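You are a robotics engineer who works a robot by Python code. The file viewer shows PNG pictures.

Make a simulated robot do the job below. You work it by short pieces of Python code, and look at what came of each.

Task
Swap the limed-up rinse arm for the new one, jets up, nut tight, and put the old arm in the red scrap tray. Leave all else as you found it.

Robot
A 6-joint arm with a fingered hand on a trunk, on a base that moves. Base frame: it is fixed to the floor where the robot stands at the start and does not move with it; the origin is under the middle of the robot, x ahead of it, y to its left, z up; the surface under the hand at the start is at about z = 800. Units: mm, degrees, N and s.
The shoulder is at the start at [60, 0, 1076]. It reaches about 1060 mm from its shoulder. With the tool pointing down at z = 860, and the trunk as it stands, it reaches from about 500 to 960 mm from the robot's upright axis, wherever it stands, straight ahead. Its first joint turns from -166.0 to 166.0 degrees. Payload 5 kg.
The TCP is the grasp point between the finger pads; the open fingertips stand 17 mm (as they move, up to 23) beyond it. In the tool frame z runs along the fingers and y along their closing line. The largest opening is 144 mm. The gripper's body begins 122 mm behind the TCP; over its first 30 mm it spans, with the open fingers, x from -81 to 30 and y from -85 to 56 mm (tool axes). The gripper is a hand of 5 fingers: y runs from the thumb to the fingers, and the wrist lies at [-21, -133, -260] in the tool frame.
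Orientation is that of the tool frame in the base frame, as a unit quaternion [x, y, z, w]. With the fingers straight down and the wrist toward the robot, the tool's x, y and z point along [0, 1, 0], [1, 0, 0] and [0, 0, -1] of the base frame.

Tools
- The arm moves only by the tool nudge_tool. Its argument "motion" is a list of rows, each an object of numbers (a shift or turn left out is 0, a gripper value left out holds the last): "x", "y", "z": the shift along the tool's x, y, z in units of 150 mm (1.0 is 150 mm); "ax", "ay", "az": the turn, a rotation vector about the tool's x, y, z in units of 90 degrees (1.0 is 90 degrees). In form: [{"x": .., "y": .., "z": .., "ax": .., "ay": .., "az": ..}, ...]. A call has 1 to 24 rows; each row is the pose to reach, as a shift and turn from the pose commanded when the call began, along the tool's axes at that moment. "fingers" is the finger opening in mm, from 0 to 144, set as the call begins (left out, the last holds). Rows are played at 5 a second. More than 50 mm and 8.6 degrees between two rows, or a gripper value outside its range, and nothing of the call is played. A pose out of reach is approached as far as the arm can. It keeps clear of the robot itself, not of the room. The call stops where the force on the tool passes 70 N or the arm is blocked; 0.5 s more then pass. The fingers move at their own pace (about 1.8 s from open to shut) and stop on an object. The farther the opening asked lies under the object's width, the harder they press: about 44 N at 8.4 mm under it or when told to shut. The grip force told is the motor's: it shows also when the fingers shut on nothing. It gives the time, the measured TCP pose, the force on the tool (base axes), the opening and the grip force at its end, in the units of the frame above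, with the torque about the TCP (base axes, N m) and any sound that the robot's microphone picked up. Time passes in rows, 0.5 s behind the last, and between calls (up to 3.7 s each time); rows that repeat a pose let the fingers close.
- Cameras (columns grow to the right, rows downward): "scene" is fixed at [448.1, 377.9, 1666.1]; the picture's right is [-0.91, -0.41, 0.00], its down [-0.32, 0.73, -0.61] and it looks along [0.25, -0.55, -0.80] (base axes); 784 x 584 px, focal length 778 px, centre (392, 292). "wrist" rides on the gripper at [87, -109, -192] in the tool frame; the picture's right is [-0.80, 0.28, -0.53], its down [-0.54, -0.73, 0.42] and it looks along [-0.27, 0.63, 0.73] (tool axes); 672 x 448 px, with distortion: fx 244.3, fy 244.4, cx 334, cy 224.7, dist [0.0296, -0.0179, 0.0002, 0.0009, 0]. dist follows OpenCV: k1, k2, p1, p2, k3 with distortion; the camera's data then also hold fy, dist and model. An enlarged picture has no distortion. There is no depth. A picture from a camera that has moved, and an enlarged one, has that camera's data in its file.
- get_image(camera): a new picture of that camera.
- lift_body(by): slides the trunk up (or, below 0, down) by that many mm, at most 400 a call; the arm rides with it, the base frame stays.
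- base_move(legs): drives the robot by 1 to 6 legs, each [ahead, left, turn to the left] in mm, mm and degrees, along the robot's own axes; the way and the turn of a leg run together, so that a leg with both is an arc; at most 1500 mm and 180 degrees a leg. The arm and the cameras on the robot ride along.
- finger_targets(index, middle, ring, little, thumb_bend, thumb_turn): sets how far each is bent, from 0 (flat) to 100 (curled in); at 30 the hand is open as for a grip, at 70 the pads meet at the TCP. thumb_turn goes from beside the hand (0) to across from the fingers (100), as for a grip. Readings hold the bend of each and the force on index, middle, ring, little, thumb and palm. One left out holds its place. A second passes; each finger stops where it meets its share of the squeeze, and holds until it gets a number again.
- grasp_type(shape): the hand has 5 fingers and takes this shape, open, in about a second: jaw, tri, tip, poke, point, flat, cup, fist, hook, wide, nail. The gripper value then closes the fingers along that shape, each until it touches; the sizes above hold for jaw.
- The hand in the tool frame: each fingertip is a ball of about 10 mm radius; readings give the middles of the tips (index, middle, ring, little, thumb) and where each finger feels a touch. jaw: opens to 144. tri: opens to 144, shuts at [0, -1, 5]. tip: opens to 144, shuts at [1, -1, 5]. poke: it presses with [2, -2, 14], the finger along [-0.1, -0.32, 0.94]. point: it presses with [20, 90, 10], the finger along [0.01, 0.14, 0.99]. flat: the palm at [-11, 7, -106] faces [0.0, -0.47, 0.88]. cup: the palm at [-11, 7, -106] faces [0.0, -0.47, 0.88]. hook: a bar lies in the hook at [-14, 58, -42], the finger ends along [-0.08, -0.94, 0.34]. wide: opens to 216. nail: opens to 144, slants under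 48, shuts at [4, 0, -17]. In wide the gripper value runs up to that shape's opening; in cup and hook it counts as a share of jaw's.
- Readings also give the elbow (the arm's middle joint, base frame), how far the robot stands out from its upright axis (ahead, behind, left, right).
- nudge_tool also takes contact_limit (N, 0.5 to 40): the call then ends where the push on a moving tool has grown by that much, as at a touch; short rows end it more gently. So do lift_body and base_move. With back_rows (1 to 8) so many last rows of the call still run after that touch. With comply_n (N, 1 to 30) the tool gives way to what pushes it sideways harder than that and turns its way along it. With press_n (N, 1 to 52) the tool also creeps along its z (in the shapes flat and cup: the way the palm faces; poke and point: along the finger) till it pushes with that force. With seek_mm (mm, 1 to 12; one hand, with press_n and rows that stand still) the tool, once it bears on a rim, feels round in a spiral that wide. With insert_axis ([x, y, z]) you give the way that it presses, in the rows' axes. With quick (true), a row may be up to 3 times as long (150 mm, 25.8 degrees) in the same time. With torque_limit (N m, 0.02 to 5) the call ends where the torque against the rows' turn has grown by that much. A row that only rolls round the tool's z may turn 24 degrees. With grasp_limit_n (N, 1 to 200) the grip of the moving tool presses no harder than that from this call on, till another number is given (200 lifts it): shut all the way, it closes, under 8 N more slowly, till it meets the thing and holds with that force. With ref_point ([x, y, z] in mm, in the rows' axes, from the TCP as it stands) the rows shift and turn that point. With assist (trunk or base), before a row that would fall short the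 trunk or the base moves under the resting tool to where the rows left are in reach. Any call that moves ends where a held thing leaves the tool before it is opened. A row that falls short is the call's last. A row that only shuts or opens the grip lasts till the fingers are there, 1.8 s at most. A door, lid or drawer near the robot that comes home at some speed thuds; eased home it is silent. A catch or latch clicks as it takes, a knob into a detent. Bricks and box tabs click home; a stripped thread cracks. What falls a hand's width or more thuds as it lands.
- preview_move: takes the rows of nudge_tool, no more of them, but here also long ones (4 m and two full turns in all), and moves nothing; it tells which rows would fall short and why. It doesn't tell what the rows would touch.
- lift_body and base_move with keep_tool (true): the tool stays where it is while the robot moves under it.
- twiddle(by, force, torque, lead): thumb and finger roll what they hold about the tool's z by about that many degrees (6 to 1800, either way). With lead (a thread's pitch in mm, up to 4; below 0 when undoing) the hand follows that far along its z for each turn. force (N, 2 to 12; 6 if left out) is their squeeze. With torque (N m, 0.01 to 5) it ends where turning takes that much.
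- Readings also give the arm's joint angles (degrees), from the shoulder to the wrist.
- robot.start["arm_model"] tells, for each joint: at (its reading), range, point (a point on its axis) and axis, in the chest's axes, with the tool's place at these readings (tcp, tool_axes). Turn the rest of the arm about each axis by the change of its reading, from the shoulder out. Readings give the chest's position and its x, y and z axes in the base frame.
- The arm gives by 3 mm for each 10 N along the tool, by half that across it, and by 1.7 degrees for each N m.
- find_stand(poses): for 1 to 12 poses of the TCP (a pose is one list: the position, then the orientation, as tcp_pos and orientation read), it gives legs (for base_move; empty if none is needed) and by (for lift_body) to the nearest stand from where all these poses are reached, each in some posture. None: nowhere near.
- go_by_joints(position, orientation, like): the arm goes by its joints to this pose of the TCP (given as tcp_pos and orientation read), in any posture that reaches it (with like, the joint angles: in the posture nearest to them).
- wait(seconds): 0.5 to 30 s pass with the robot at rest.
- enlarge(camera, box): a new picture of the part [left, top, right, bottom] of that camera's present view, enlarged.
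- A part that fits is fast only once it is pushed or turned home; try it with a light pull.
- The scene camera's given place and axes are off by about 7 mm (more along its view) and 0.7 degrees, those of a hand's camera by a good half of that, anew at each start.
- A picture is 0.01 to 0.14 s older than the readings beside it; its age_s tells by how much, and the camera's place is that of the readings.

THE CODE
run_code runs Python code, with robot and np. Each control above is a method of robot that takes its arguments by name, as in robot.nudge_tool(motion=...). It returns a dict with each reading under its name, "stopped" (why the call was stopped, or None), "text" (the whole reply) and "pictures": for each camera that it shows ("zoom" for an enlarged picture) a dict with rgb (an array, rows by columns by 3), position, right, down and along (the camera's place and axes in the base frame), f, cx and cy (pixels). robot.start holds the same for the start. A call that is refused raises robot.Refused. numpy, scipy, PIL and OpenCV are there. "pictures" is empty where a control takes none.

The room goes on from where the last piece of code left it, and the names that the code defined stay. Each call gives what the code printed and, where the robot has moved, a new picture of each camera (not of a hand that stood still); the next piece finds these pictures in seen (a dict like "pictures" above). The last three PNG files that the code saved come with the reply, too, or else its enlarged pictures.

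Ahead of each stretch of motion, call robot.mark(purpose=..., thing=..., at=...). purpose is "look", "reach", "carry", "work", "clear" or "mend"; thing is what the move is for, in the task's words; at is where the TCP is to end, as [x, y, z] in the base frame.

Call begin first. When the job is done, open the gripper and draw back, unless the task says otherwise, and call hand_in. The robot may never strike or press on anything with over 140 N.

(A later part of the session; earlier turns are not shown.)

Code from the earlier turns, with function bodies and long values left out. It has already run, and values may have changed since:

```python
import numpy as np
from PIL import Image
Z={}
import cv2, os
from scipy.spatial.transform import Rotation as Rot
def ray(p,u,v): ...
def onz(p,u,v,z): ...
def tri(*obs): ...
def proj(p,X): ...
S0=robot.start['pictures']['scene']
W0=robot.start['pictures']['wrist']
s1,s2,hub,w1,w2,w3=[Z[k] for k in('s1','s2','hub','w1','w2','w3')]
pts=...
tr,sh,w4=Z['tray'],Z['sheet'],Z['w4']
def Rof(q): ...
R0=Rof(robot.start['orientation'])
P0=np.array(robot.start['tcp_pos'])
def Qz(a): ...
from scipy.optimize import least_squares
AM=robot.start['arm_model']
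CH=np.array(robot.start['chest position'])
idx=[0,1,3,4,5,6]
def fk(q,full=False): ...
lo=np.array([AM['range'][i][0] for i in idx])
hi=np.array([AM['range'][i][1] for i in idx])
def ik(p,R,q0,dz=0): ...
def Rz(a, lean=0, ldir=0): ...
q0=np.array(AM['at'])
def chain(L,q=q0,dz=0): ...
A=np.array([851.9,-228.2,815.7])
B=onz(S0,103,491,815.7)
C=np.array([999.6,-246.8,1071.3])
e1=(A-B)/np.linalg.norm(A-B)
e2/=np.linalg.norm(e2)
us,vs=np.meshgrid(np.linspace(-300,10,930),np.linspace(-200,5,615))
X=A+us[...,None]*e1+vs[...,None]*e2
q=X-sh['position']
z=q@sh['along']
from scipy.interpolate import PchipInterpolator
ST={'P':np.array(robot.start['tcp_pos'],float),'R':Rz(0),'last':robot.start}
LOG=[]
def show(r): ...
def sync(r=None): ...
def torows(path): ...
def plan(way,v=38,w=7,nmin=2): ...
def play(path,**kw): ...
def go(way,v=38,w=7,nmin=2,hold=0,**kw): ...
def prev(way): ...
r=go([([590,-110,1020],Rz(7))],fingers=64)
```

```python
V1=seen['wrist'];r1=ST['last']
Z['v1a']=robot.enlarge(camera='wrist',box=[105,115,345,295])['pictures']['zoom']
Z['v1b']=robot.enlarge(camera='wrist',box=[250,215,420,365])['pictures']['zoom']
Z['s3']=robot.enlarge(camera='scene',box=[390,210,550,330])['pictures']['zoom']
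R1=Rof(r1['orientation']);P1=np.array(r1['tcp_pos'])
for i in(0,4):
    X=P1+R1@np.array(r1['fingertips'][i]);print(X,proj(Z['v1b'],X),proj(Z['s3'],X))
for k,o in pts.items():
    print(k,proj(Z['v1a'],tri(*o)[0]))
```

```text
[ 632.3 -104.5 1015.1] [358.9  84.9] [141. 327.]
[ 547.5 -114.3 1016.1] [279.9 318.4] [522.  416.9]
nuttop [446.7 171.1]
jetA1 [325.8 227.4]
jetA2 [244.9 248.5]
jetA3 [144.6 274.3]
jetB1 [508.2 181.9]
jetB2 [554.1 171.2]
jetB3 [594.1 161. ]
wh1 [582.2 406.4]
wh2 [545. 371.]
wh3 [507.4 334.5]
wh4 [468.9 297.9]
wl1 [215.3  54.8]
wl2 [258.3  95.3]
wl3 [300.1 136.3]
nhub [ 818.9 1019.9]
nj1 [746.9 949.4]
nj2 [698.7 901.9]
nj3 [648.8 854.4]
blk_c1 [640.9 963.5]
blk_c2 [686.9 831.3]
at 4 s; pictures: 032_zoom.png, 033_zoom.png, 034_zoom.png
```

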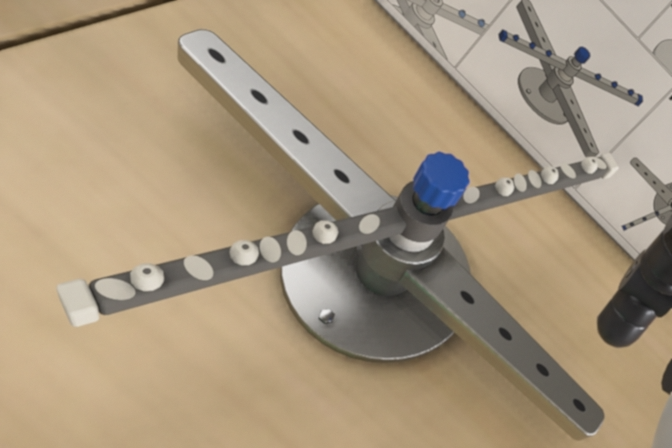

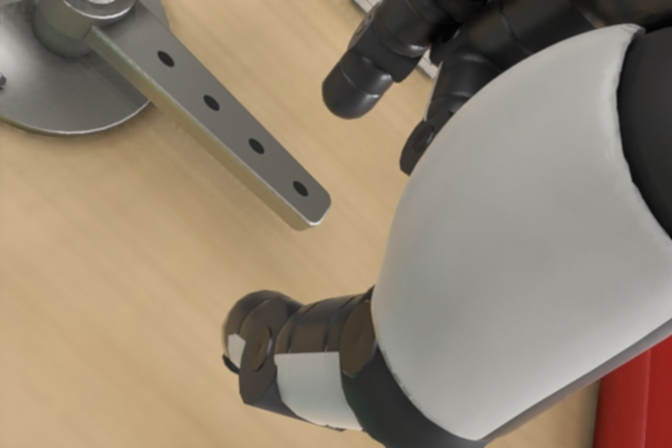

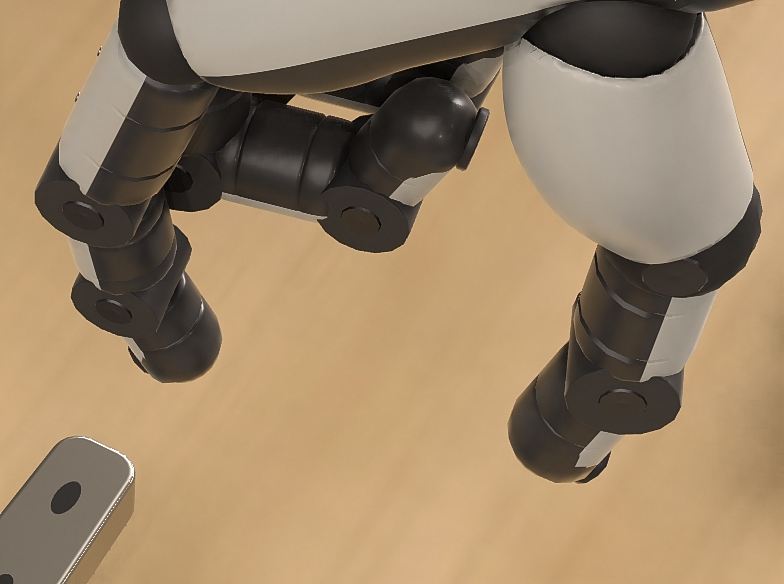

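```python
print(R1.T@(V1['position']-P1), R1.T@V1['along'], R0.T@W0['along'])
np.set_printoptions(precision=2,suppress=True)
v1a,v1b,s3=Z['v1a'],Z['v1b'],Z['s3']
OBS={k:list(o) for k,o in pts.items() if not k.startswith('blk')}
for k,(u,v) in dict(nuttop=(444,170),jetA1=(326,226),jetA2=(246,247),jetA3=(147,272),jetB1=(506,182),jetB2=(551,171),jetB3=(591,161),wh1=(579,405),wh2=(542,370),wh3=(505,334),wh4=(467,297),wl1=(216,55),wl2=(259,96),wl3=(301,136)).items():
    OBS[k].append((v1a,u,v))
OBS['sheetc']=[(sh,664,225),(w4,180,77)]
OBS['sheetL']=[(S0,103,491),(V1,236,108)]
OBS['sheetT']=[(S0,189,71),(W0,386,27),(V1,478,146)]
OBS['tabc']=[(s2,655,98),(W0,382,376)]
KN=[(s3,180,342,P1+R1@np.array(r1['fingertips'][0]),4),(s3,552,438,P1+R1@np.array(r1['fingertips'][4]),4),
    (v1b,350,91,P1+R1@np.array(r1['fingertips'][0]),3),(v1b,262,328,P1+R1@np.array(r1['fingertips'][4]),5),
    (w4,268,285,P0+R0@np.array(robot.start['fingertips'][0]),3),(w4,310,314,P0+R0@np.array(robot.start['fingertips'][1]),3)]
def iss(p): return np.linalg.norm(np.array(p['position'])-S0['position'])<1
def vkey(p): return tuple(np.round(p['position'],0))
def corr(p,d,e=None):
    M=np.array([p['right'],p['down'],p['along']],float).T
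    U,_,Vt=np.linalg.svd(M);M=U@Vt
    if e is not None: d=d+e
    M2=M@Rot.from_rotvec(np.radians(d[3:])).as_matrix()
    q=dict(p);q['position']=np.array(p['position'])+M@d[:3];q['right'],q['down'],q['along']=M2.T
    return q
CAL={}
LEVEL=[['jetA1','jetA2','jetA3','jetB1','jetB2','jetB3'],['wh1','wh2','wh3','wh4','wl1','wl2','wl3'],['nj1','nj2','nj3'],['sheetc','sheetL']]
def BA(verbose=True):
    names=list(OBS);views=sorted({vkey(o[0]) for k in names for o in OBS[k] if not iss(o[0])}|{vkey(o[0]) for o in KN if not iss(o[0])})
    nv=len(views);X0=np.array([tri(*OBS[k])[0] for k in names])
    def res(x,det=False):
        ds,dw=x[:6],x[6:12];E=x[12:12+6*nv].reshape(-1,6);X=x[12+6*nv:].reshape(-1,3);cache={}
        def cam(p):
            if id(p) not in cache: cache[id(p)]=corr(p,ds) if iss(p) else corr(p,dw,E[views.index(vkey(p))])
            return cache[id(p)]
        r=[ds/[4,4,7,.45,.45,.45],dw/[2.5,2.5,4,.27,.27,.27],(E/[.6,.6,.6,.08,.08,.08]).ravel()]
        for k,Xk in zip(names,X):
            e=[(proj(cam(p),Xk)-[u,v]) for p,u,v in OBS[k]]
            r+= [a/1.2 for a in e]
            if det: print(k,Xk,np.round(np.array(e).ravel(),1))
        for p,u,v,Xk,s in KN:
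            e=proj(cam(p),Xk)-[u,v];r.append(e/s)
            if det: print('known',e)
        for L in LEVEL:
            z=np.array([X[names.index(k)][2] for k in L]);r.append((z-z.mean())/.5)
        return np.concatenate(r)
    s=least_squares(res,np.r_[np.zeros(12+6*nv),X0.ravel()],loss='soft_l1',f_scale=2)
    x=s.x;CAL['s'],CAL['w']=x[:6],x[6:12];CAL['E']=dict(zip(views,x[12:12+6*nv].reshape(-1,6)));CAL['X']=dict(zip(names,x[12+6*nv:].reshape(-1,3)))
    cov=np.linalg.inv(s.jac.T@s.jac);sd=np.sqrt(np.diag(cov))
    if verbose: res(x,True)
    print('scene',CAL['s'],'wrist',CAL['w'],'sd nut',sd[12+6*nv:15+6*nv],'cost',s.cost)
def C(p): return corr(p,CAL['s']) if iss(p) else corr(p,CAL['w'],CAL['E'].get(vkey(p)))
BA()
```

```text
[  86.8 -109.7 -188.8] [-0.3  0.6  0.7] [-0.3  0.6  0.7]
nuttop [698.96  -0.19 939.73] [-0.1  0.1 -0.7 -0.1  1.3  0.6]
jetA1 [645.88  27.09 906.28] [-0.2  0.2  0.5 -0.  -0.3  0.2]
jetA2 [610.89  44.56 906.07] [ 0.  -0.5  0.1 -0.2 -0.4 -0. ]
jetA3 [574.9   62.76 906.  ] [ 0.7  0.3  1.5 -1.  -0.6 -0. ]
jetB1 [752.26 -27.59 906.37] [-0.   1.   0.4  0.5  0.4 -0.1]
jetB2 [788.07 -46.15 906.15] [ 0.1  0.7 -0.  -0.2  1.   0. ]
jetB3 [823.66 -64.32 906.22] [-0.   0.8  0.1 -0.   0.9  0.1]
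wh1 [ 679.87 -157.89  861.74] [-0.   0.1 -0.1  0.7  0.1 -0.4]
wh2 [ 683.92 -123.67  861.69] [-0.  -0.2 -0.5  0.7  0.2 -0.4]
wh3 [688.47 -89.53 861.65] [ 0.1 -0.3 -0.5  0.6  0.1 -0.6]
wh4 [692.63 -55.31 861.68] [-0.3 -0.6 -0.9  0.6 -0.  -0.1]
wl1 [719.44 156.16 861.49] [ 0.2 -0.1 -0.2 -0.5  0.2  0. ]
wl2 [715.21 121.99 861.68] [-0.2 -0.4 -0.4  0.6 -0.1 -0.3]
wl3 [710.9   87.9  861.53] [-0.2 -0.8 -0.2 -0.1 -0.6  0. ]
nhub [ 474.96 -454.45  838.32] [ 0.   0.1  0.1 -0. ]
nj1 [ 485.16 -395.67  837.76] [ 0.4  0.6  0.7 -0.5]
nj2 [ 492.09 -356.16  837.89] [-0.2  0.3  0.3  0.2]
nj3 [ 498.37 -316.76  837.77] [ 0.2  0.2  0.3 -0.3]
sheetc [ 862.4  -231.7   808.14] [-0.  -0.3 -0.4  0.1]
sheetL [912.4  182.46 808.14] [-0.2 -0.4 -0.8  0.3]
sheetT [1009.37 -249.86 1068.32] [-0.   0.2  0.6 -0.3 -0.2  0.2]
tabc [ 392.79 -613.16  801.52] [-0.1 -0.3 -1.5  0.4]
known [-7.29 -1.28]
known [ 3.42 -7.63]
known [-1.37 -1.86]
known [ 2.96 -0.31]
known [-2.64  3.12]
known [-3.24  1.37]
scene [-4.37 -5.86  1.98 -0.19 -0.17  0.17] wrist [ 2.81 -0.52  3.79 -0.02  0.03 -0.21] sd nut [1.16 1.13 1.7 ] cost 19.016675904823103
at 4 s; pictures: none, as the robot has not moved
```

```python
np.set_printoptions(precision=1,suppress=True)
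robot.mark(purpose='reach',thing='nut',at=[699,0,936])
r=go([([680,-20,1000],Rz(10)),([699,0,972],Rz(10))],v=30,fingers=52)
r2=r;print(r['fingertips'])
Z['v2a']=robot.enlarge(camera='wrist',box=[140,140,440,360])['pictures']['zoom']
Z['v2b']=robot.enlarge(camera='wrist',box=[250,220,400,345])['pictures']['zoom']
Z['s4']=robot.enlarge(camera='scene',box=[265,320,405,425])['pictures']['zoom']
R2=Rof(r2['orientation']);P2=np.array(r2['tcp_pos'])
print(R2.T@(Z['v2a']['position']-P2))
for i in(0,4):
    X=P2+R2@np.array(r2['fingertips'][i]);print(X,proj(C(Z['v2b']),X),proj(C(Z['s4']),X))
for k,X in CAL['X'].items(): print(k,proj(C(Z['v2a']),X))
print(proj(C(Z['v2b']),CAL['X']['nuttop']))
```

```text
t 6.0 stop None | tcp [701.2, 1.5, 971.1] head 10.0 tilt [-0.1 -0.3] | F [0.5, -0.1, -0.5] T [0.03, 0.0, 0.03] | w 52.5 gf 0.2 ff [0.1, 0.1, 0.1, 0.1, 0.1, 0.0]
[[0.8, 36.5, 5.7], [-11.6, -4.5, -67.9], [-35.0, -10.0, -79.4], [-51.0, -11.3, -88.1], [0.4, -36.4, 4.0]]
[  85.8 -109.3 -191.8]
[737.    8.6 965.3] [372.7 103.2] [156.  187.7]
[665.3  -4.4 967.2] [289.7 344. ] [521.3 258.4]
nuttop [380.5 303.1]
jetA1 [249.  372.3]
jetA2 [161.1 421. ]
jetA3 [ 44.3 485.1]
jetB1 [428.8 275.2]
jetB2 [470.5 252.9]
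jetB3 [505.9 233.6]
wh1 [492.2 509.4]
wh2 [455.9 472.2]
wh3 [419.4 433.6]
wh4 [382.1 395. ]
wl1 [138.2 140.3]
wl2 [179.5 183. ]
wl3 [219.7 225.2]
nhub [ 749.4 1286.3]
nj1 [ 672.6 1202.9]
nj2 [ 621.1 1146.7]
nj3 [ 568.3 1092. ]
sheetc [573.  349.4]
sheetL [276.7  26.8]
sheetT [876.  154.9]
tabc [ 878.7 1651.5]
[290.  246.2]
at 6 s; pictures: scene, wrist, 036_zoom.png, 037_zoom.png, 038_zoom.png
```

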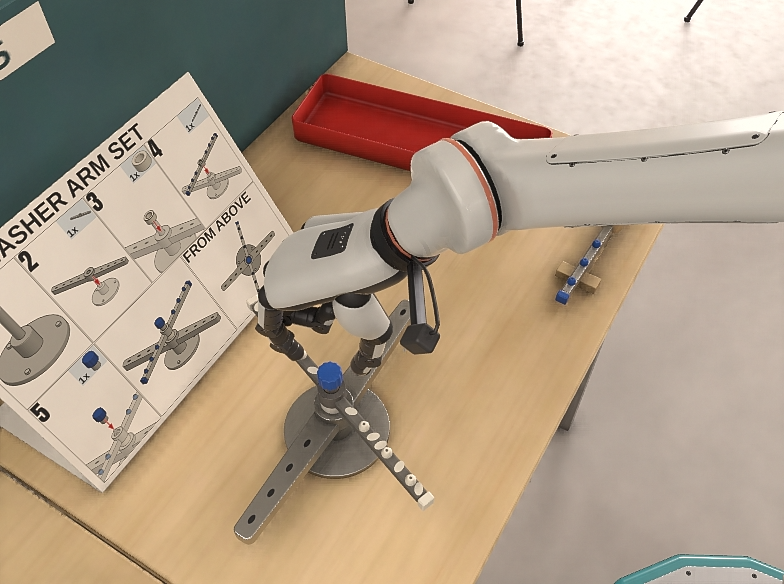

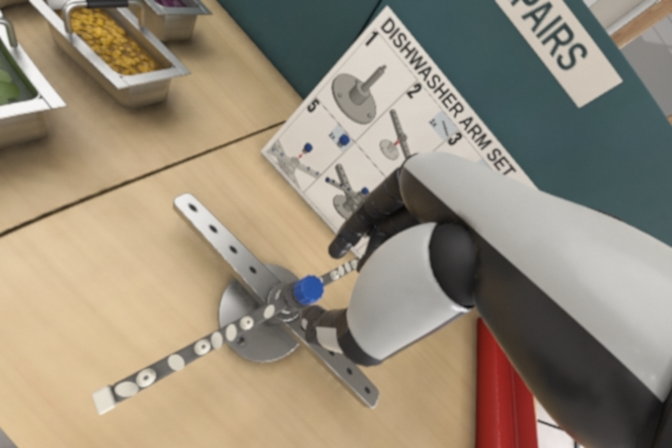

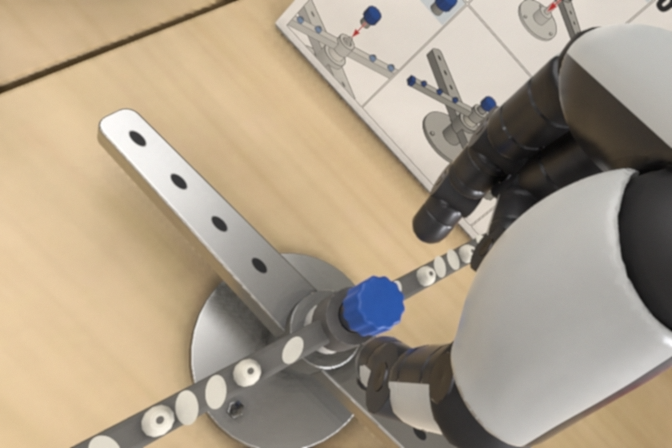

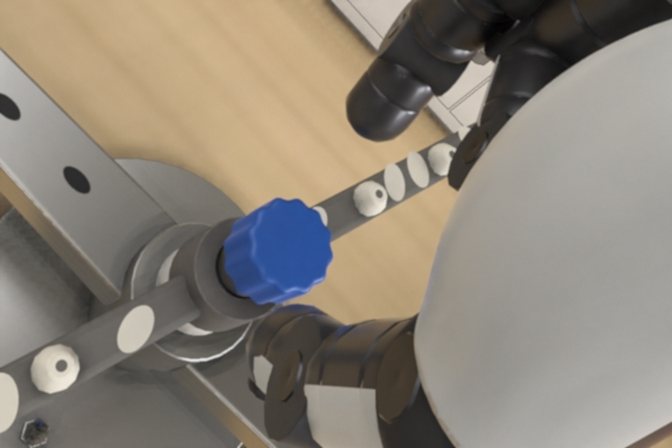

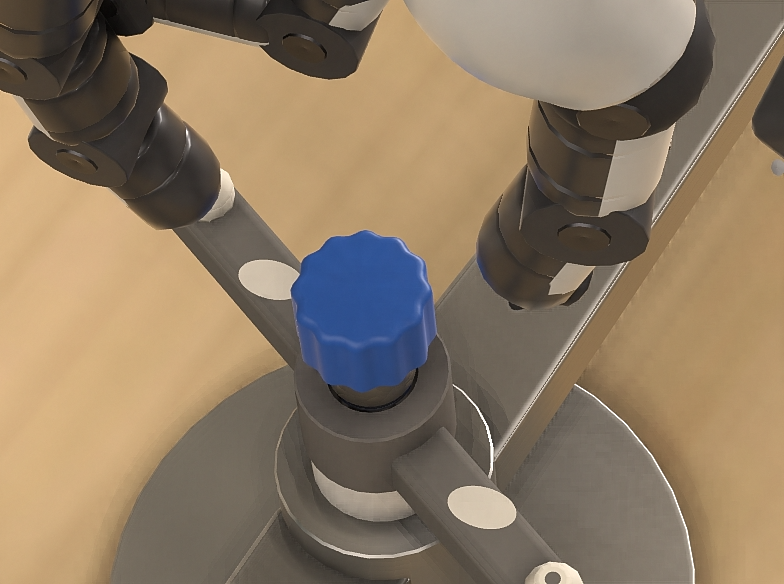

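```python
v2a,v2b,s4=Z['v2a'],Z['v2b'],Z['s4']
def Mof(p):
    M=np.array([p['right'],p['down'],p['along']],float).T;U,_,Vt=np.linalg.svd(M);return U@Vt
MNT=Rot.from_matrix([Rz(0).T@Mof(W0),Rz(7).T@Mof(V1),Rz(10).T@Mof(v2a)])
print(MNT.as_rotvec(degrees=True).round(3).tolist())
MNT=MNT.mean().as_matrix();CT=np.array([87,-109,-192.])
def tpose(p):
    R=Mof(p)@MNT.T;return np.array(p['position'])-R@CT,R
for p in(W0,V1,v2a): print(tpose(p)[0])
def tipw(p,t): P,R=tpose(p);return P+R@np.array(t)
f0=robot.start['fingertips'];f1=r1['fingertips'];f2=r2['fingertips']
KN[:]=[(s3,180,342,tipw(V1,f1[0]),4),(s3,552,438,tipw(V1,f1[4]),4),(v1b,350,91,tipw(V1,f1[0]),3),(v1b,262,328,tipw(V1,f1[4]),5),
 (w4,268,285,tipw(W0,f0[0]),3),(w4,310,314,tipw(W0,f0[1]),3),
 (s4,173,182,tipw(v2a,f2[0]),4),(s4,527,259,tipw(v2a,f2[4]),4),(v2b,377,109,tipw(v2a,f2[0]),3),(v2b,293,348,tipw(v2a,f2[4]),5)]
for k,(u,v) in dict(jetA1=(249,371),jetA2=(160,420),jetB1=(429,274),wl1=(137,138),wl2=(179,181),wl3=(219,223),sheetL=(276,24)).items(): OBS[k].append((v2a,u,v))
OBS['nuttop'].append((v2b,290,245))
BA()
```

```text
[[-35.046, 45.902, 142.241], [-34.871, 46.09, 142.352], [-35.109, 45.623, 142.051]]
[ 385.7 -333.9 1040.6]
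[ 590.3 -109.2 1016.8]
[701.3   1.  970.8]
nuttop [699.4   1.3 939.6] [ 0.3  0.  -0.5  0.1  1.4  0.6 -0.1 -0.7]
jetA1 [646.4  28.7 906. ] [-0.2  0.   0.6  0.1 -0.2  0.1 -0.4  0.1]
jetA2 [611.2  46.2 905.8] [ 0.  -0.6 -0.1 -0.1 -0.5 -0.2  0.1  0. ]
jetA3 [575.1  64.4 905.7] [ 0.6  0.1  1.2 -0.9 -0.6 -0.1]
jetB1 [753.  -26.  906.1] [-0.   1.   0.6  0.6  0.5 -0.3 -0.2  0.1]
jetB2 [788.9 -44.6 905.9] [ 0.2  0.9  0.1 -0.2  1.1 -0.1]
jetB3 [824.7 -62.8 906. ] [ 0.   1.   0.3  0.1  0.9 -0. ]
wh1 [ 680.4 -156.5  861.4] [ 0.   0.3 -0.1  0.8  0.2 -0.5]
wh2 [ 684.5 -122.2  861.4] [ 0.  -0.1 -0.5  0.8  0.3 -0.6]
wh3 [689.1 -88.  861.3] [ 0.2 -0.2 -0.5  0.7  0.2 -0.7]
wh4 [693.2 -53.8 861.3] [-0.3 -0.5 -0.9  0.7  0.  -0.2]
wl1 [720.2 158.3 861.1] [ 0.  -0.  -0.4 -0.6  0.1 -0.2  0.5  0.5]
wl2 [716.  124.  861.3] [-0.4 -0.4 -0.5  0.5 -0.1 -0.4 -0.1  0.3]
wl3 [711.7  89.9 861.2] [-0.4 -0.7 -0.3 -0.2 -0.6 -0.2  0.2  0.6]
nhub [ 475.2 -453.1  838.1] [-0. -0. -0.  0.]
nj1 [ 485.4 -394.4  837.5] [ 0.3  0.5  0.6 -0.4]
nj2 [ 492.3 -354.9  837.7] [-0.2  0.2  0.1  0.3]
nj3 [ 498.6 -315.5  837.5] [ 0.2  0.1  0.1 -0.2]
sheetc [ 863.4 -230.2  808.2] [ 0.1 -0.3 -0.3 -0.2]
sheetL [913.9 185.4 808.3] [-0.6 -0.1 -1.  -0.   0.2  0.6]
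sheetT [1010.9 -249.1 1068.6] [-0.   0.4  0.9 -0.2 -0.1  0.1]
tabc [ 393.1 -611.5  801.4] [-0.1 -0.3 -1.5  0.4]
known [-2.9  4.1]
known [ 5.5 -3.5]
known [-3.5  4.4]
known [1.8 5.1]
known [-1.1  1. ]
known [-2.  -0.8]
known [-9.7 -0.2]
known [ 0.3 -7.7]
known [-0.6 -2.5]
known [1.9 0.3]
scene [-3.4 -5.6 -1.2 -0.2 -0.3  0.2] wrist [ 1.8 -0.8  3.7  0.1  0.  -0.2] sd nut [0.8 0.8 1.5] cost 24.82313431381322
at 6 s; pictures: none, as the robot has not moved
```

```python
ST['P']=np.array([701.2,1.1,971.0])
r=go([([699.8,1.0,955],Rz(10)),([699.8,1.0,936],Rz(10))],v=12,fingers=40)
r=play([(ST['P'],ST['R'])]*3,fingers=0,grasp_limit_n=8)
print(r['text'])
Z['v3']=robot.enlarge(camera='wrist',box=[250,220,400,345])['pictures']['zoom']
Z['s5']=robot.enlarge(camera='scene',box=[265,330,395,427])['pictures']['zoom']
print(tpose(Z['v3'])[0])
```

```text
t 7.5 stop None | tcp [699.1, -0.3, 937.3] head 10.0 tilt [-0.1 -0.1] | F [1.0, 0.1, -0.8] T [0.03, 0.03, -0.07] | w 40.3 gf 0.0 ff [0.0, 0.0, 0.0, 0.1, 0.0, 0.0]
t 9.3 stop None | tcp [699.3, -0.3, 936.8] head 10.0 tilt [0. 0.] | F [1.2, -2.0, 0.9] T [0.02, -0.07, -0.02] | w 23.9 gf 7.4 ff [6.5, 0.0, 0.0, 0.0, 5.8, 0.0]
clock: 9.3
tcp_pos: [699.3, -0.3, 936.8]
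orientation: [0.643, 0.766, 0.0, 0.0]
ft_force: [1.2, -2.0, 0.9]
mean force: [0.57, -0.48, 0.08]
ft_torque: [0.02, -0.07, -0.02]
grip_width: 23.9
grasp_force: 7.4
shape: tip
bend: [63.0, 98.0, 100.0, 100.0, 63.0, 100.0]
finger forces: [6.5, 0.0, 0.0, 0.0, 5.8, 0.0]
fingertips: [[0.8, 20.8, 5.9], [-12.2, -5.6, -79.1], [-34.3, -9.0, -89.3], [-51.5, -8.8, -97.1], [-1.1, -22.2, 3.3]]
touch: [[-1.0, 13.1, 6.1], -, -, -, [0.4, -12.1, 4.3]]
joint angles: [4.9, 19.0, 0.0, 105.5, 18.8, 24.5, -41.7]
elbow: [206.9, -12.9, 1400.2]
joints allow a turn about the tool's z of: [0.0, -100.0]
trunk travel left (down, up): [-485.0, 105.0]
robot x, y, heading: [-0.1, 1.2, 0.1]
stands out: [764.0, 319.0, 319.0, 319.0]
chest position: [1.2, 0.7, 1076.0]
chest axes: [[1.0, -0.0001, -0.0013], [0.0001, 1.0, -0.0002], [0.0013, 0.0002, 1.0]]
[700.6   0.8 935.2]
at 9 s; pictures: scene, wrist, 042_zoom.png, 043_zoom.png
```

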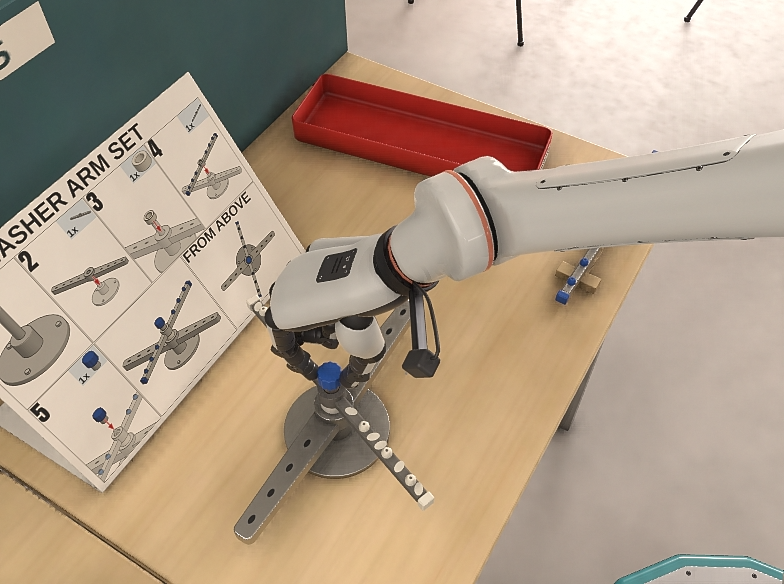

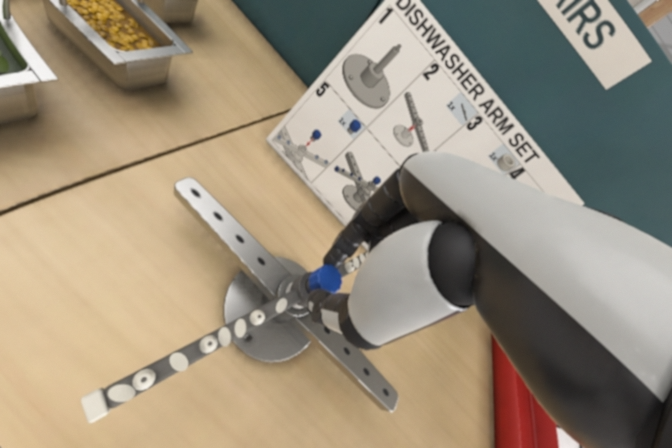

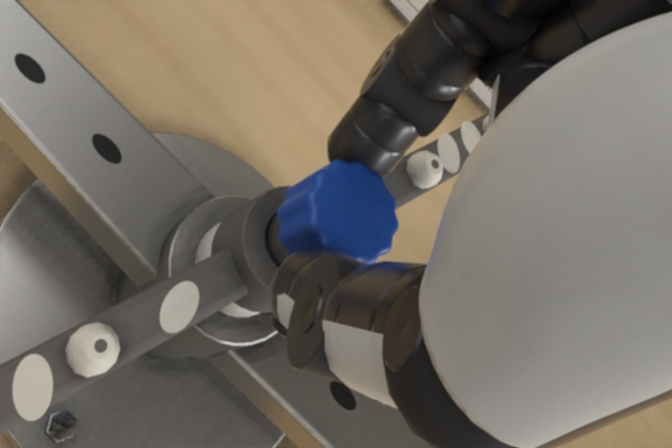

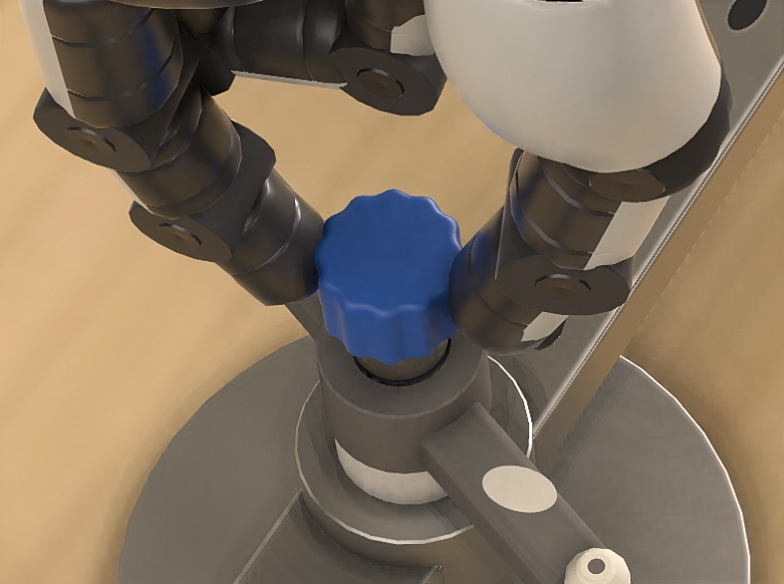

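```python
robot.mark(purpose='work',thing='nut',at=[699.8,1.0,938])
r=show(robot.twiddle(by=-360,force=10,lead=-1.5));print(r['text'])
Z['s6']=robot.enlarge(camera='scene',box=[265,330,395,427])['pictures']['zoom']
Z['v4']=robot.enlarge(camera='wrist',box=[250,220,400,345])['pictures']['zoom']
print(tpose(Z['v4'])[0])
```

```text
t 74.2 stop None | tcp [693.9, -7.2, 938.4] head 90.7 tilt [-0.6 -0.1] | F [-0.4, 0.0, 0.5] T [-0.02, 0.04, 0.0] | w 52.1 gf 0.1 ff [0.0, 0.1, 0.0, 0.0, 0.0, 0.0]
clock: 74.2
tcp_pos: [693.9, -7.2, 938.4]
orientation: [-0.006, 1.0, -0.001, -0.005]
ft_force: [-0.4, 0.0, 0.5]
mean force: [-0.54, 0.04, 0.12]
ft_torque: [-0.02, 0.04, 0.0]
grip_width: 52.1
grasp_force: 0.1
shape: tip
bend: [55.0, 93.0, 95.0, 96.0, 55.0, 100.0]
finger forces: [0.0, 0.1, 0.0, 0.0, 0.0, 0.0]
fingertips: [[-0.1, 36.3, 5.8], [-11.9, -5.5, -66.3], [-34.6, -10.7, -78.6], [-51.0, -12.2, -87.9], [0.3, -37.2, 4.1]]
joint angles: [11.9, 43.9, 0.0, 66.1, 6.3, 98.2, -141.7]
elbow: [328.4, -59.6, 1303.0]
trunk travel left (down, up): [-485.0, 105.0]
robot x, y, heading: [-0.1, 1.2, 0.1]
stands out: [786.0, 319.0, 319.0, 319.0]
chest position: [1.5, 0.6, 1076.0]
chest axes: [[1.0, 0.0, -0.0016], [0.0, 1.0, -0.0001], [0.0016, 0.0001, 1.0]]
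fingers rolled: -300.0
strokes: 5
[694.5  -5.8 938. ]
at 74 s; pictures: scene, wrist, 046_zoom.png, 047_zoom.png
```

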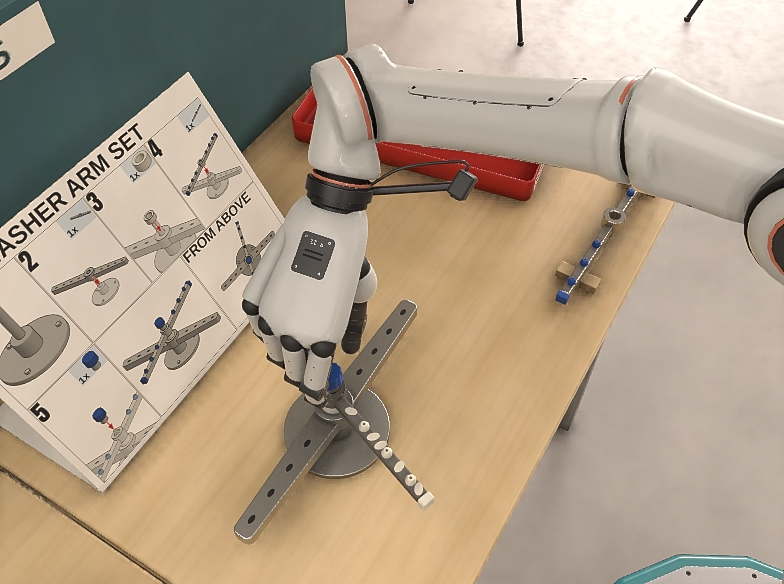

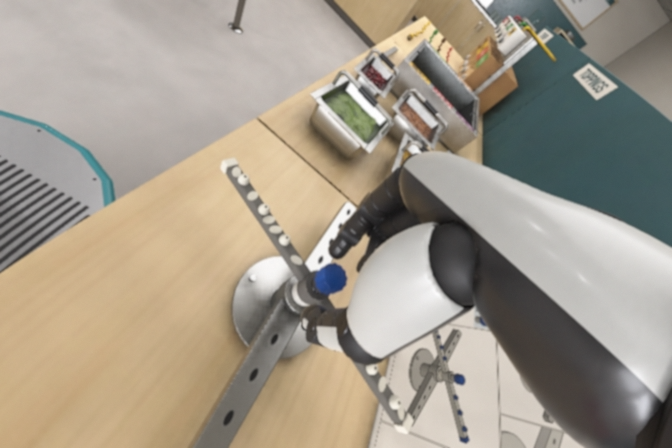

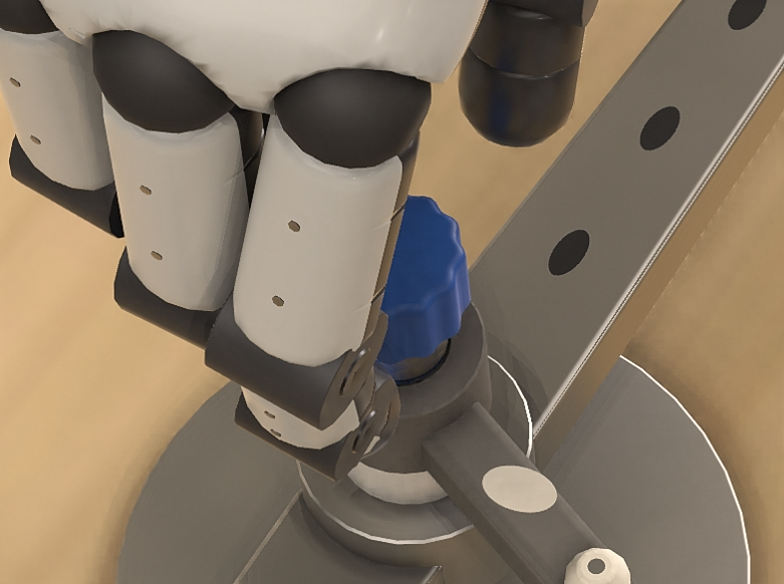

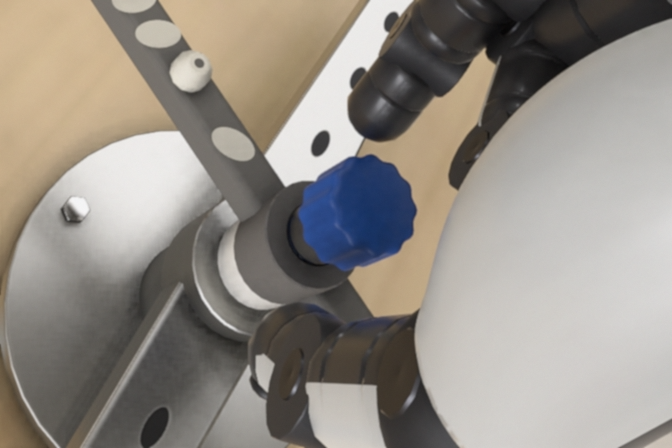

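```python
r4=ST['last'];v3,v4,s5,s6=Z['v3'],Z['v4'],Z['s5'],Z['s6']
Z['v4a']=robot.enlarge(camera='wrist',box=[200,150,440,440])['pictures']['zoom']
Z['v4c']=robot.enlarge(camera='wrist',box=[268,245,380,320])['pictures']['zoom']
def crop(p,box,k=4): 
    return cv2.resize(p['rgb'][box[1]:box[3],box[0]:box[2]],None,fx=k,fy=k,interpolation=cv2.INTER_CUBIC)
print(hub['cx'],hub['cy'],s6['cx'],s6['cy'],s5['cx'],s5['cy'])
a=crop(hub,(330,55,470,285),3);b=crop(s6,(360,175,500,405),3);c=crop(s5,(360,175,500,405),3)
Image.fromarray(np.hstack([a,c,b])).save('cmp.png')
def draw(p,circs,name,k=1):
    im=cv2.resize(p['rgb'],None,fx=k,fy=k,interpolation=cv2.INTER_CUBIC).copy();q=C(p)
    for c,rad,col in circs:
        for t in np.linspace(0,2*np.pi,48,endpoint=False):
            u,v=(proj(q,np.array(c)+[rad*np.cos(t),rad*np.sin(t),0])+.0)*k
            cv2.circle(im,(int(round(u)),int(round(v))),1,col,-1)
    Image.fromarray(im).save(name);return im
N=CAL['X']['nuttop']
stack=lambda N:[(N,14,(255,255,0)),(N-[0,0,16],14,(0,255,0)),(N-[0,0,32],16,(255,0,0)),(N-[0,0,52],16,(255,0,255))]
draw(Z['v4c'],stack(N),'d1.png',1.5);draw(hub,stack(N),'d2.png',1.3)
for k,X in CAL['X'].items(): print(k,proj(C(Z['v4a']),X))
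```

```text
735.2 -349.2 765.3 -228.8 765.3 -228.8
nuttop [361.7 193.4]
jetA1 [285.7 134.7]
jetA2 [253.2  88.6]
jetA3 [220.7  41.8]
jetB1 [386.7 282.2]
jetB2 [421.8 334.1]
jetB3 [457.8 386.3]
wh1 [151.5 491.9]
wh2 [198.3 410.3]
wh3 [236.5 345.1]
wh4 [267.5 291.2]
wl1 [380.7  96.3]
wl2 [368.4 117.9]
wl3 [354.3 142.2]
nhub [ 4191.5 -2974.5]
nj1 [-32337.8  24928.5]
nj2 [-3651.3  3015. ]
nj3 [-1676.3  1501.5]
sheetc [349.4 725.7]
sheetL [478.2 184.1]
sheetT [1932.6 2326.5]
tabc [1810.  -990.5]
at 74 s; pictures: cmp.png, d1.png, d2.png
```

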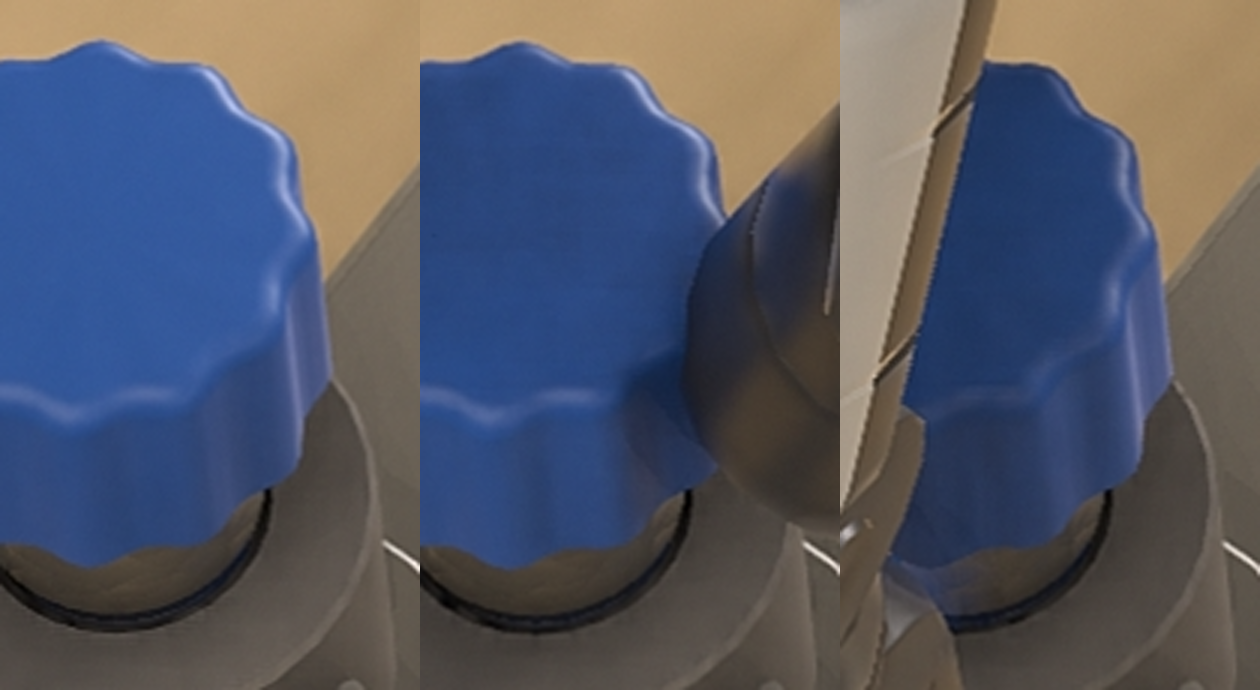

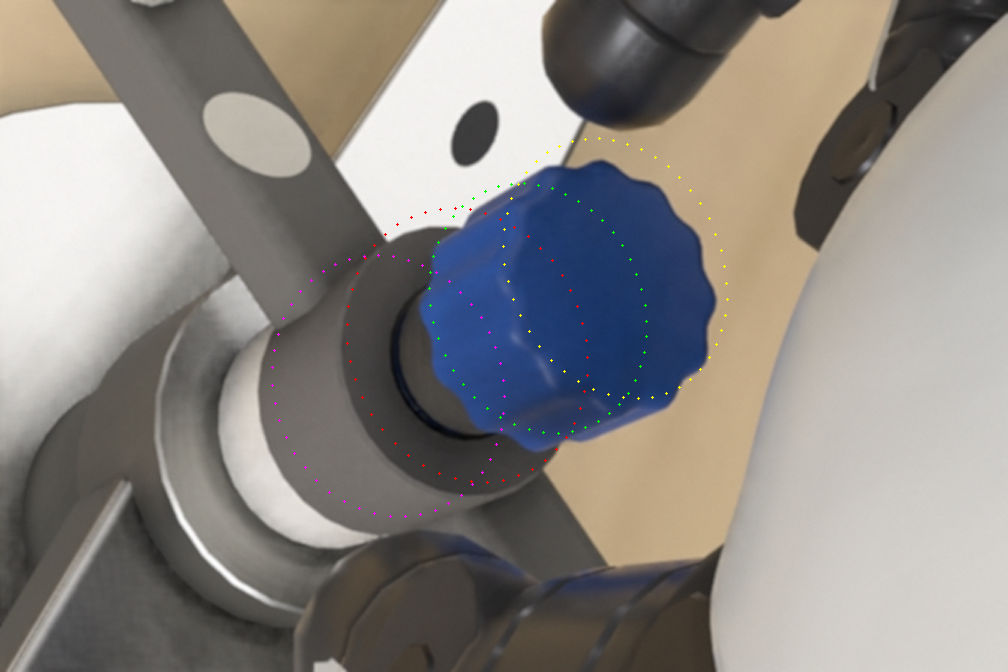

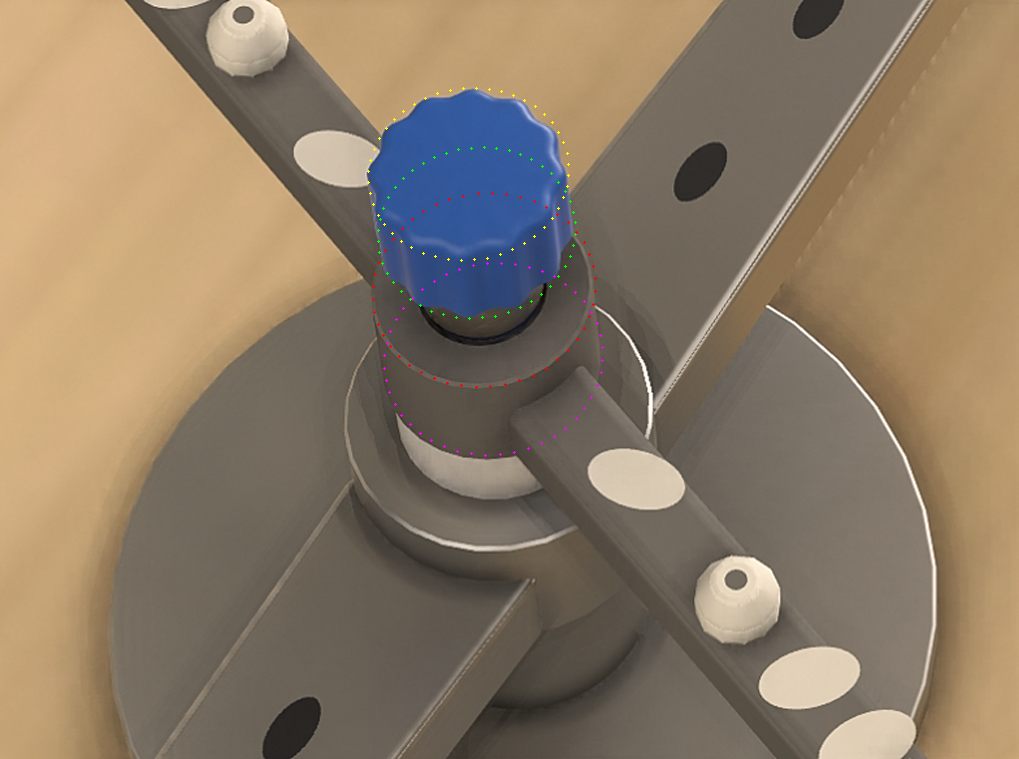

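```python
v4a,v4c=Z['v4a'],Z['v4c']
def darkblob(p,uv,win):
    g=p['rgb'].astype(float).mean(2);u,v=np.round(uv).astype(int)
    if u-win<0 or v-win<0 or u+win>=g.shape[1] or v+win>=g.shape[0]: return None
    w=g[v-win:v+win+1,u-win:u+win+1];th=(w.min()+np.median(w))/2
    n,lab,st,cen=cv2.connectedComponentsWithStats((w<th).astype('u1'))
    if n<2: return None
    j=1+np.argmin(np.linalg.norm(cen[1:]-win,axis=1));return cen[j]+[u-win,v-win]+.5,st[j,4]
im=v4a['rgb'].copy()
for k,X in CAL['X'].items():
    if k[:2] in('wh','wl','je'):
        uv=proj(C(v4a),X);b=darkblob(v4a,uv+[-1,2],14 if k[0]=='w' else 4);print(k,uv,b)
        if b: cv2.circle(im,tuple(int(x) for x in b[0]),1,(255,0,0),-1)
Image.fromarray(cv2.resize(im,None,fx=2,fy=2,interpolation=cv2.INTER_CUBIC)).save('d1.png')
sync(r4)
AX=np.array([699.8,1.0,936])
prev([(AX,Rz(h)) for h in range(80,-111,-10)])
q=np.array(r4['joint angles'])
for h in range(90,-111,-20):
    q,e=ik(AX,Rz(h),q);print(h,q,round(e,1))
```

```text
jetA1 [285.7 134.7] (array([284.6, 136.4]), np.int32(8))
jetA2 [253.2  88.6] (array([251.8,  88.4]), np.int32(9))
jetA3 [220.7  41.8] (array([219.9,  41.2]), np.int32(8))
jetB1 [386.7 282.2] (array([383.9, 285.5]), np.int32(29))
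jetB2 [421.8 334.1] (array([421.6, 337.2]), np.int32(9))
jetB3 [457.8 386.3] (array([458.1, 390.3]), np.int32(9))
wh1 [151.5 491.9] None
wh2 [198.3 410.3] (array([195.1, 413.9]), np.int32(218))
wh3 [236.5 345.1] (array([233.6, 347.9]), np.int32(155))
wh4 [267.5 291.2] (array([265.4, 293.3]), np.int32(114))
wl1 [380.7  96.3] (array([380.4,  96.6]), np.int32(24))
wl2 [368.4 117.9] (array([374.4, 124.3]), np.int32(353))
wl3 [354.3 142.2] (array([359.6, 146.3]), np.int32(330))
would fall short: row 18, 19, 20 (row 18: joint 6 at its end (1 is at the shoulder); short by 1.0 mm and 151.0 degrees; another posture of the arm reaches the last pose; with assist the robot looks for a place from which the rows are in reach)
fingertips at the last pose, as now bent (base frame): [[688.0, -31.0, 930.0], [690.0, 11.0, 1003.0], [670.0, 24.0, 1015.0], [656.0, 31.0, 1024.0], [712.0, 37.0, 932.0]]
90 [  11.3   44.4    0.    65.7    7.5   96.6 -140.3] 0.0
70 [  12.1   36.3    0.    79.2   19.3   77.  -121.8] 0.0
50 [  11.3   29.1    0.    90.6   28.3   58.1 -102.9] 0.0
30 [  8.9  23.2   0.   99.5  31.8  39.8 -79.8] 0.0
10 [  4.8  19.3   0.  105.2  18.8  24.6 -41.6] 0.0
-10 [ -0.4  18.    0.  107.1 -24.7  22.4  20.8] 0.0
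-30 [ -5.5  19.6   0.  104.8 -51.7  36.2  58.4] 0.0
-50 [ -9.5  23.7   0.   98.7 -59.9  54.4  74.1] 0.0
-70 [-11.8  29.8   0.   89.5 -62.7  73.2  82.3] 0.0
-90 [-12.3  37.1   0.   77.8 -64.5  92.2  87.3] 0.0
-110 [-11.4  45.4   0.   64.2 -67.4 111.8  89.9] 0.0
at 74 s; pictures: scene, wrist, d1.png
```

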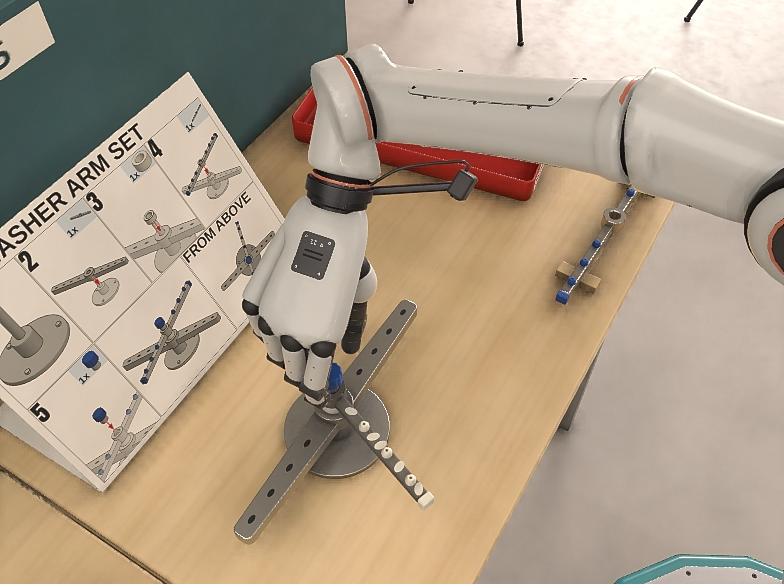

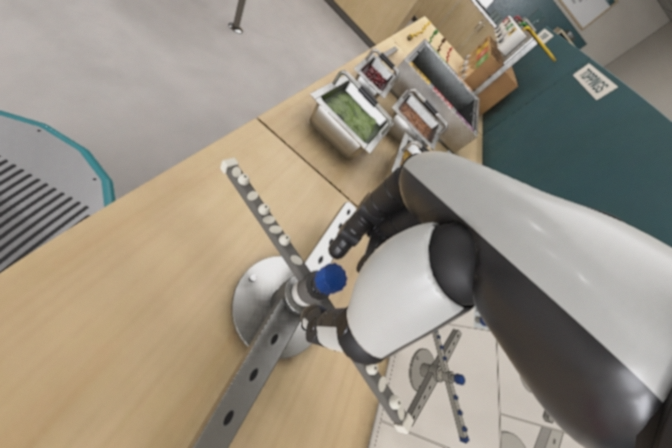

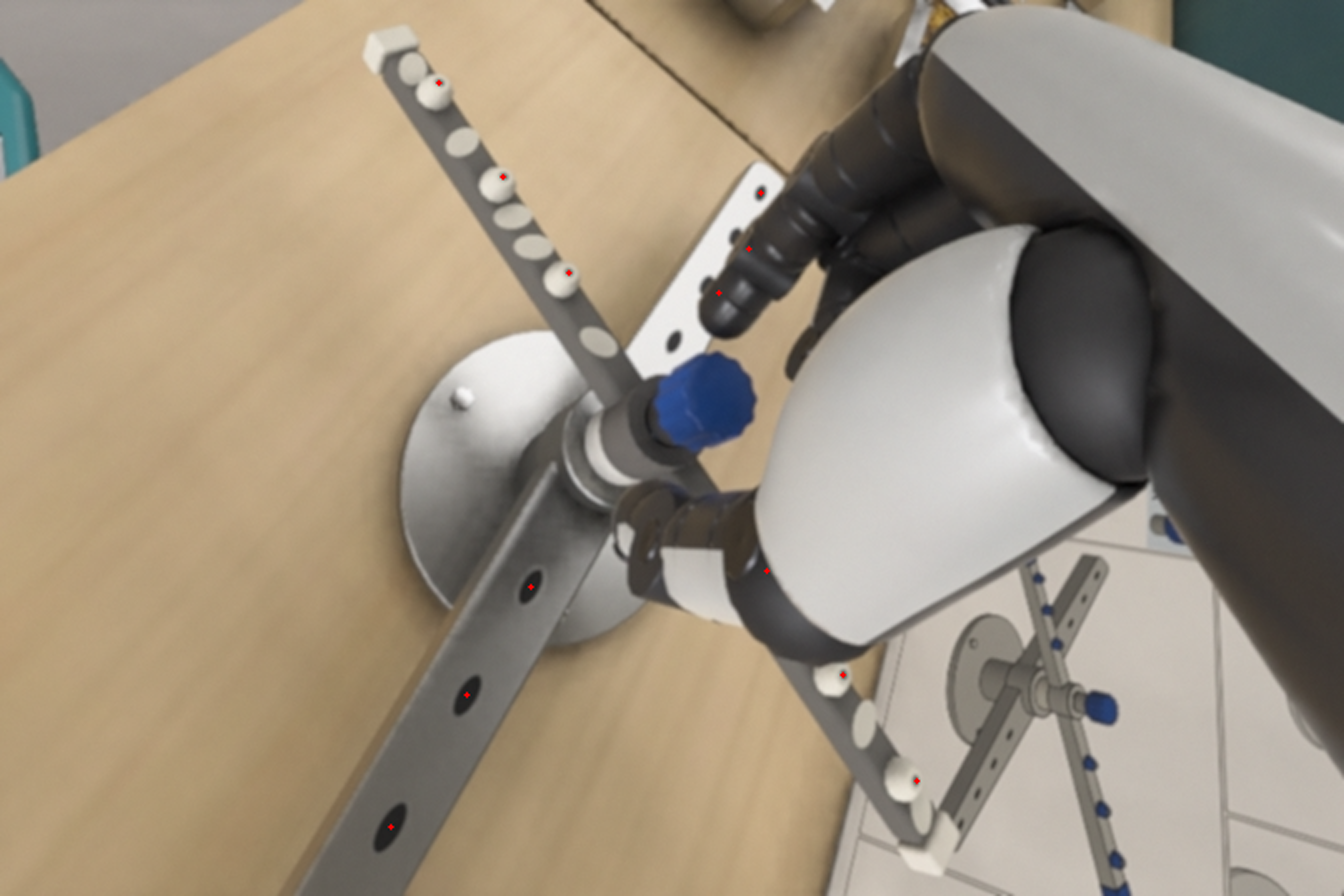

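```python
for k,(u,v) in dict(jetA1=(284.3,136),jetA2=(251.5,88),jetA3=(219.6,41),jetB2=(421.3,337),jetB3=(457.8,390),wh2=(194.8,413.6),wh3=(233.3,347.6),wh4=(265.1,293),wl1=(380.1,96.3)).items(): OBS[k].append((v4a,u,v))
OBS['nuttop'].append((v4c,405,189))
BA(False);print(CAL['X']['nuttop'],CAL['X']['nhub'],CAL['X']['tabc']);print(CAL['E'])
N=CAL['X']['nuttop'].copy()
Pc,Rc=tpose(v4c);print(Pc,r4['tcp_pos'],tpose(v4a)[0])
ST['P']=(Pc+np.array(r4['tcp_pos']))/2
def onaxis(h,z,c=None):
    c=N if c is None else c;R=Rz(h);p=np.array([c[0],c[1],z])-R@np.array([0,-0.6,0]);return p,R
robot.mark(purpose='mend',thing='nut',at=[float(N[0]),float(N[1]),936])
r=go([onaxis(70,936)]+[onaxis(h,936) for h in(20,-30,-80)],w=7.4,fingers=44)
Z['v5']=robot.enlarge(camera='wrist',box=[268,245,380,320])['pictures']['zoom']
print(tpose(Z['v5'])[0],ST['P'],r['joint angles'])
draw(Z['v5'],stack(N),'d1.png',1.5)
```

```text
scene [-4.2 -6.3  0.2 -0.3 -0.3  0.2] wrist [ 2.4 -0.6  5.7 -0.  -0.  -0.2] sd nut [0.5 0.5 1. ] cost 30.20372508956085
[700.3   0.2 937.7] [ 475.5 -453.4  837.4] [ 393.4 -611.1  801.2]
{(np.float64(277.0), np.float64(-247.0), np.float64(1232.0)): array([-0.3,  0.3,  0.1, -0.1, -0.1, -0. ]), (np.float64(471.0), np.float64(-37.0), np.float64(1209.0)): array([ 0.4, -0.4, -0.6,  0.1,  0. ,  0.1]), (np.float64(579.0), np.float64(68.0), np.float64(1163.0)): array([-0.1,  0.1,  0.1, -0. ,  0. , -0. ]), (np.float64(610.0), np.float64(-116.0), np.float64(1131.0)): array([ 0.1, -0. ,  0.4, -0. , -0. , -0. ])}
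[694.5  -5.8 938. ] [693.9, -7.2, 938.4] [694.5  -5.8 938. ]
t 79.4 stop None | tcp [699.4, 2.2, 935.3] head -80.2 tilt [0.6 0. ] | F [1.7, 0.8, -1.2] T [0.02, -0.01, -0.02] | w 41.8 gf 0.0 ff [0.1, 0.1, 0.0, 0.0, 0.1, 0.1]
[700.4   1.6 933.5] [700.4  -0.3 936. ] [-12.2, 32.6, 0.0, 85.1, -63.6, 81.7, 86.4]
at 79 s; pictures: scene, wrist, d1.png
```

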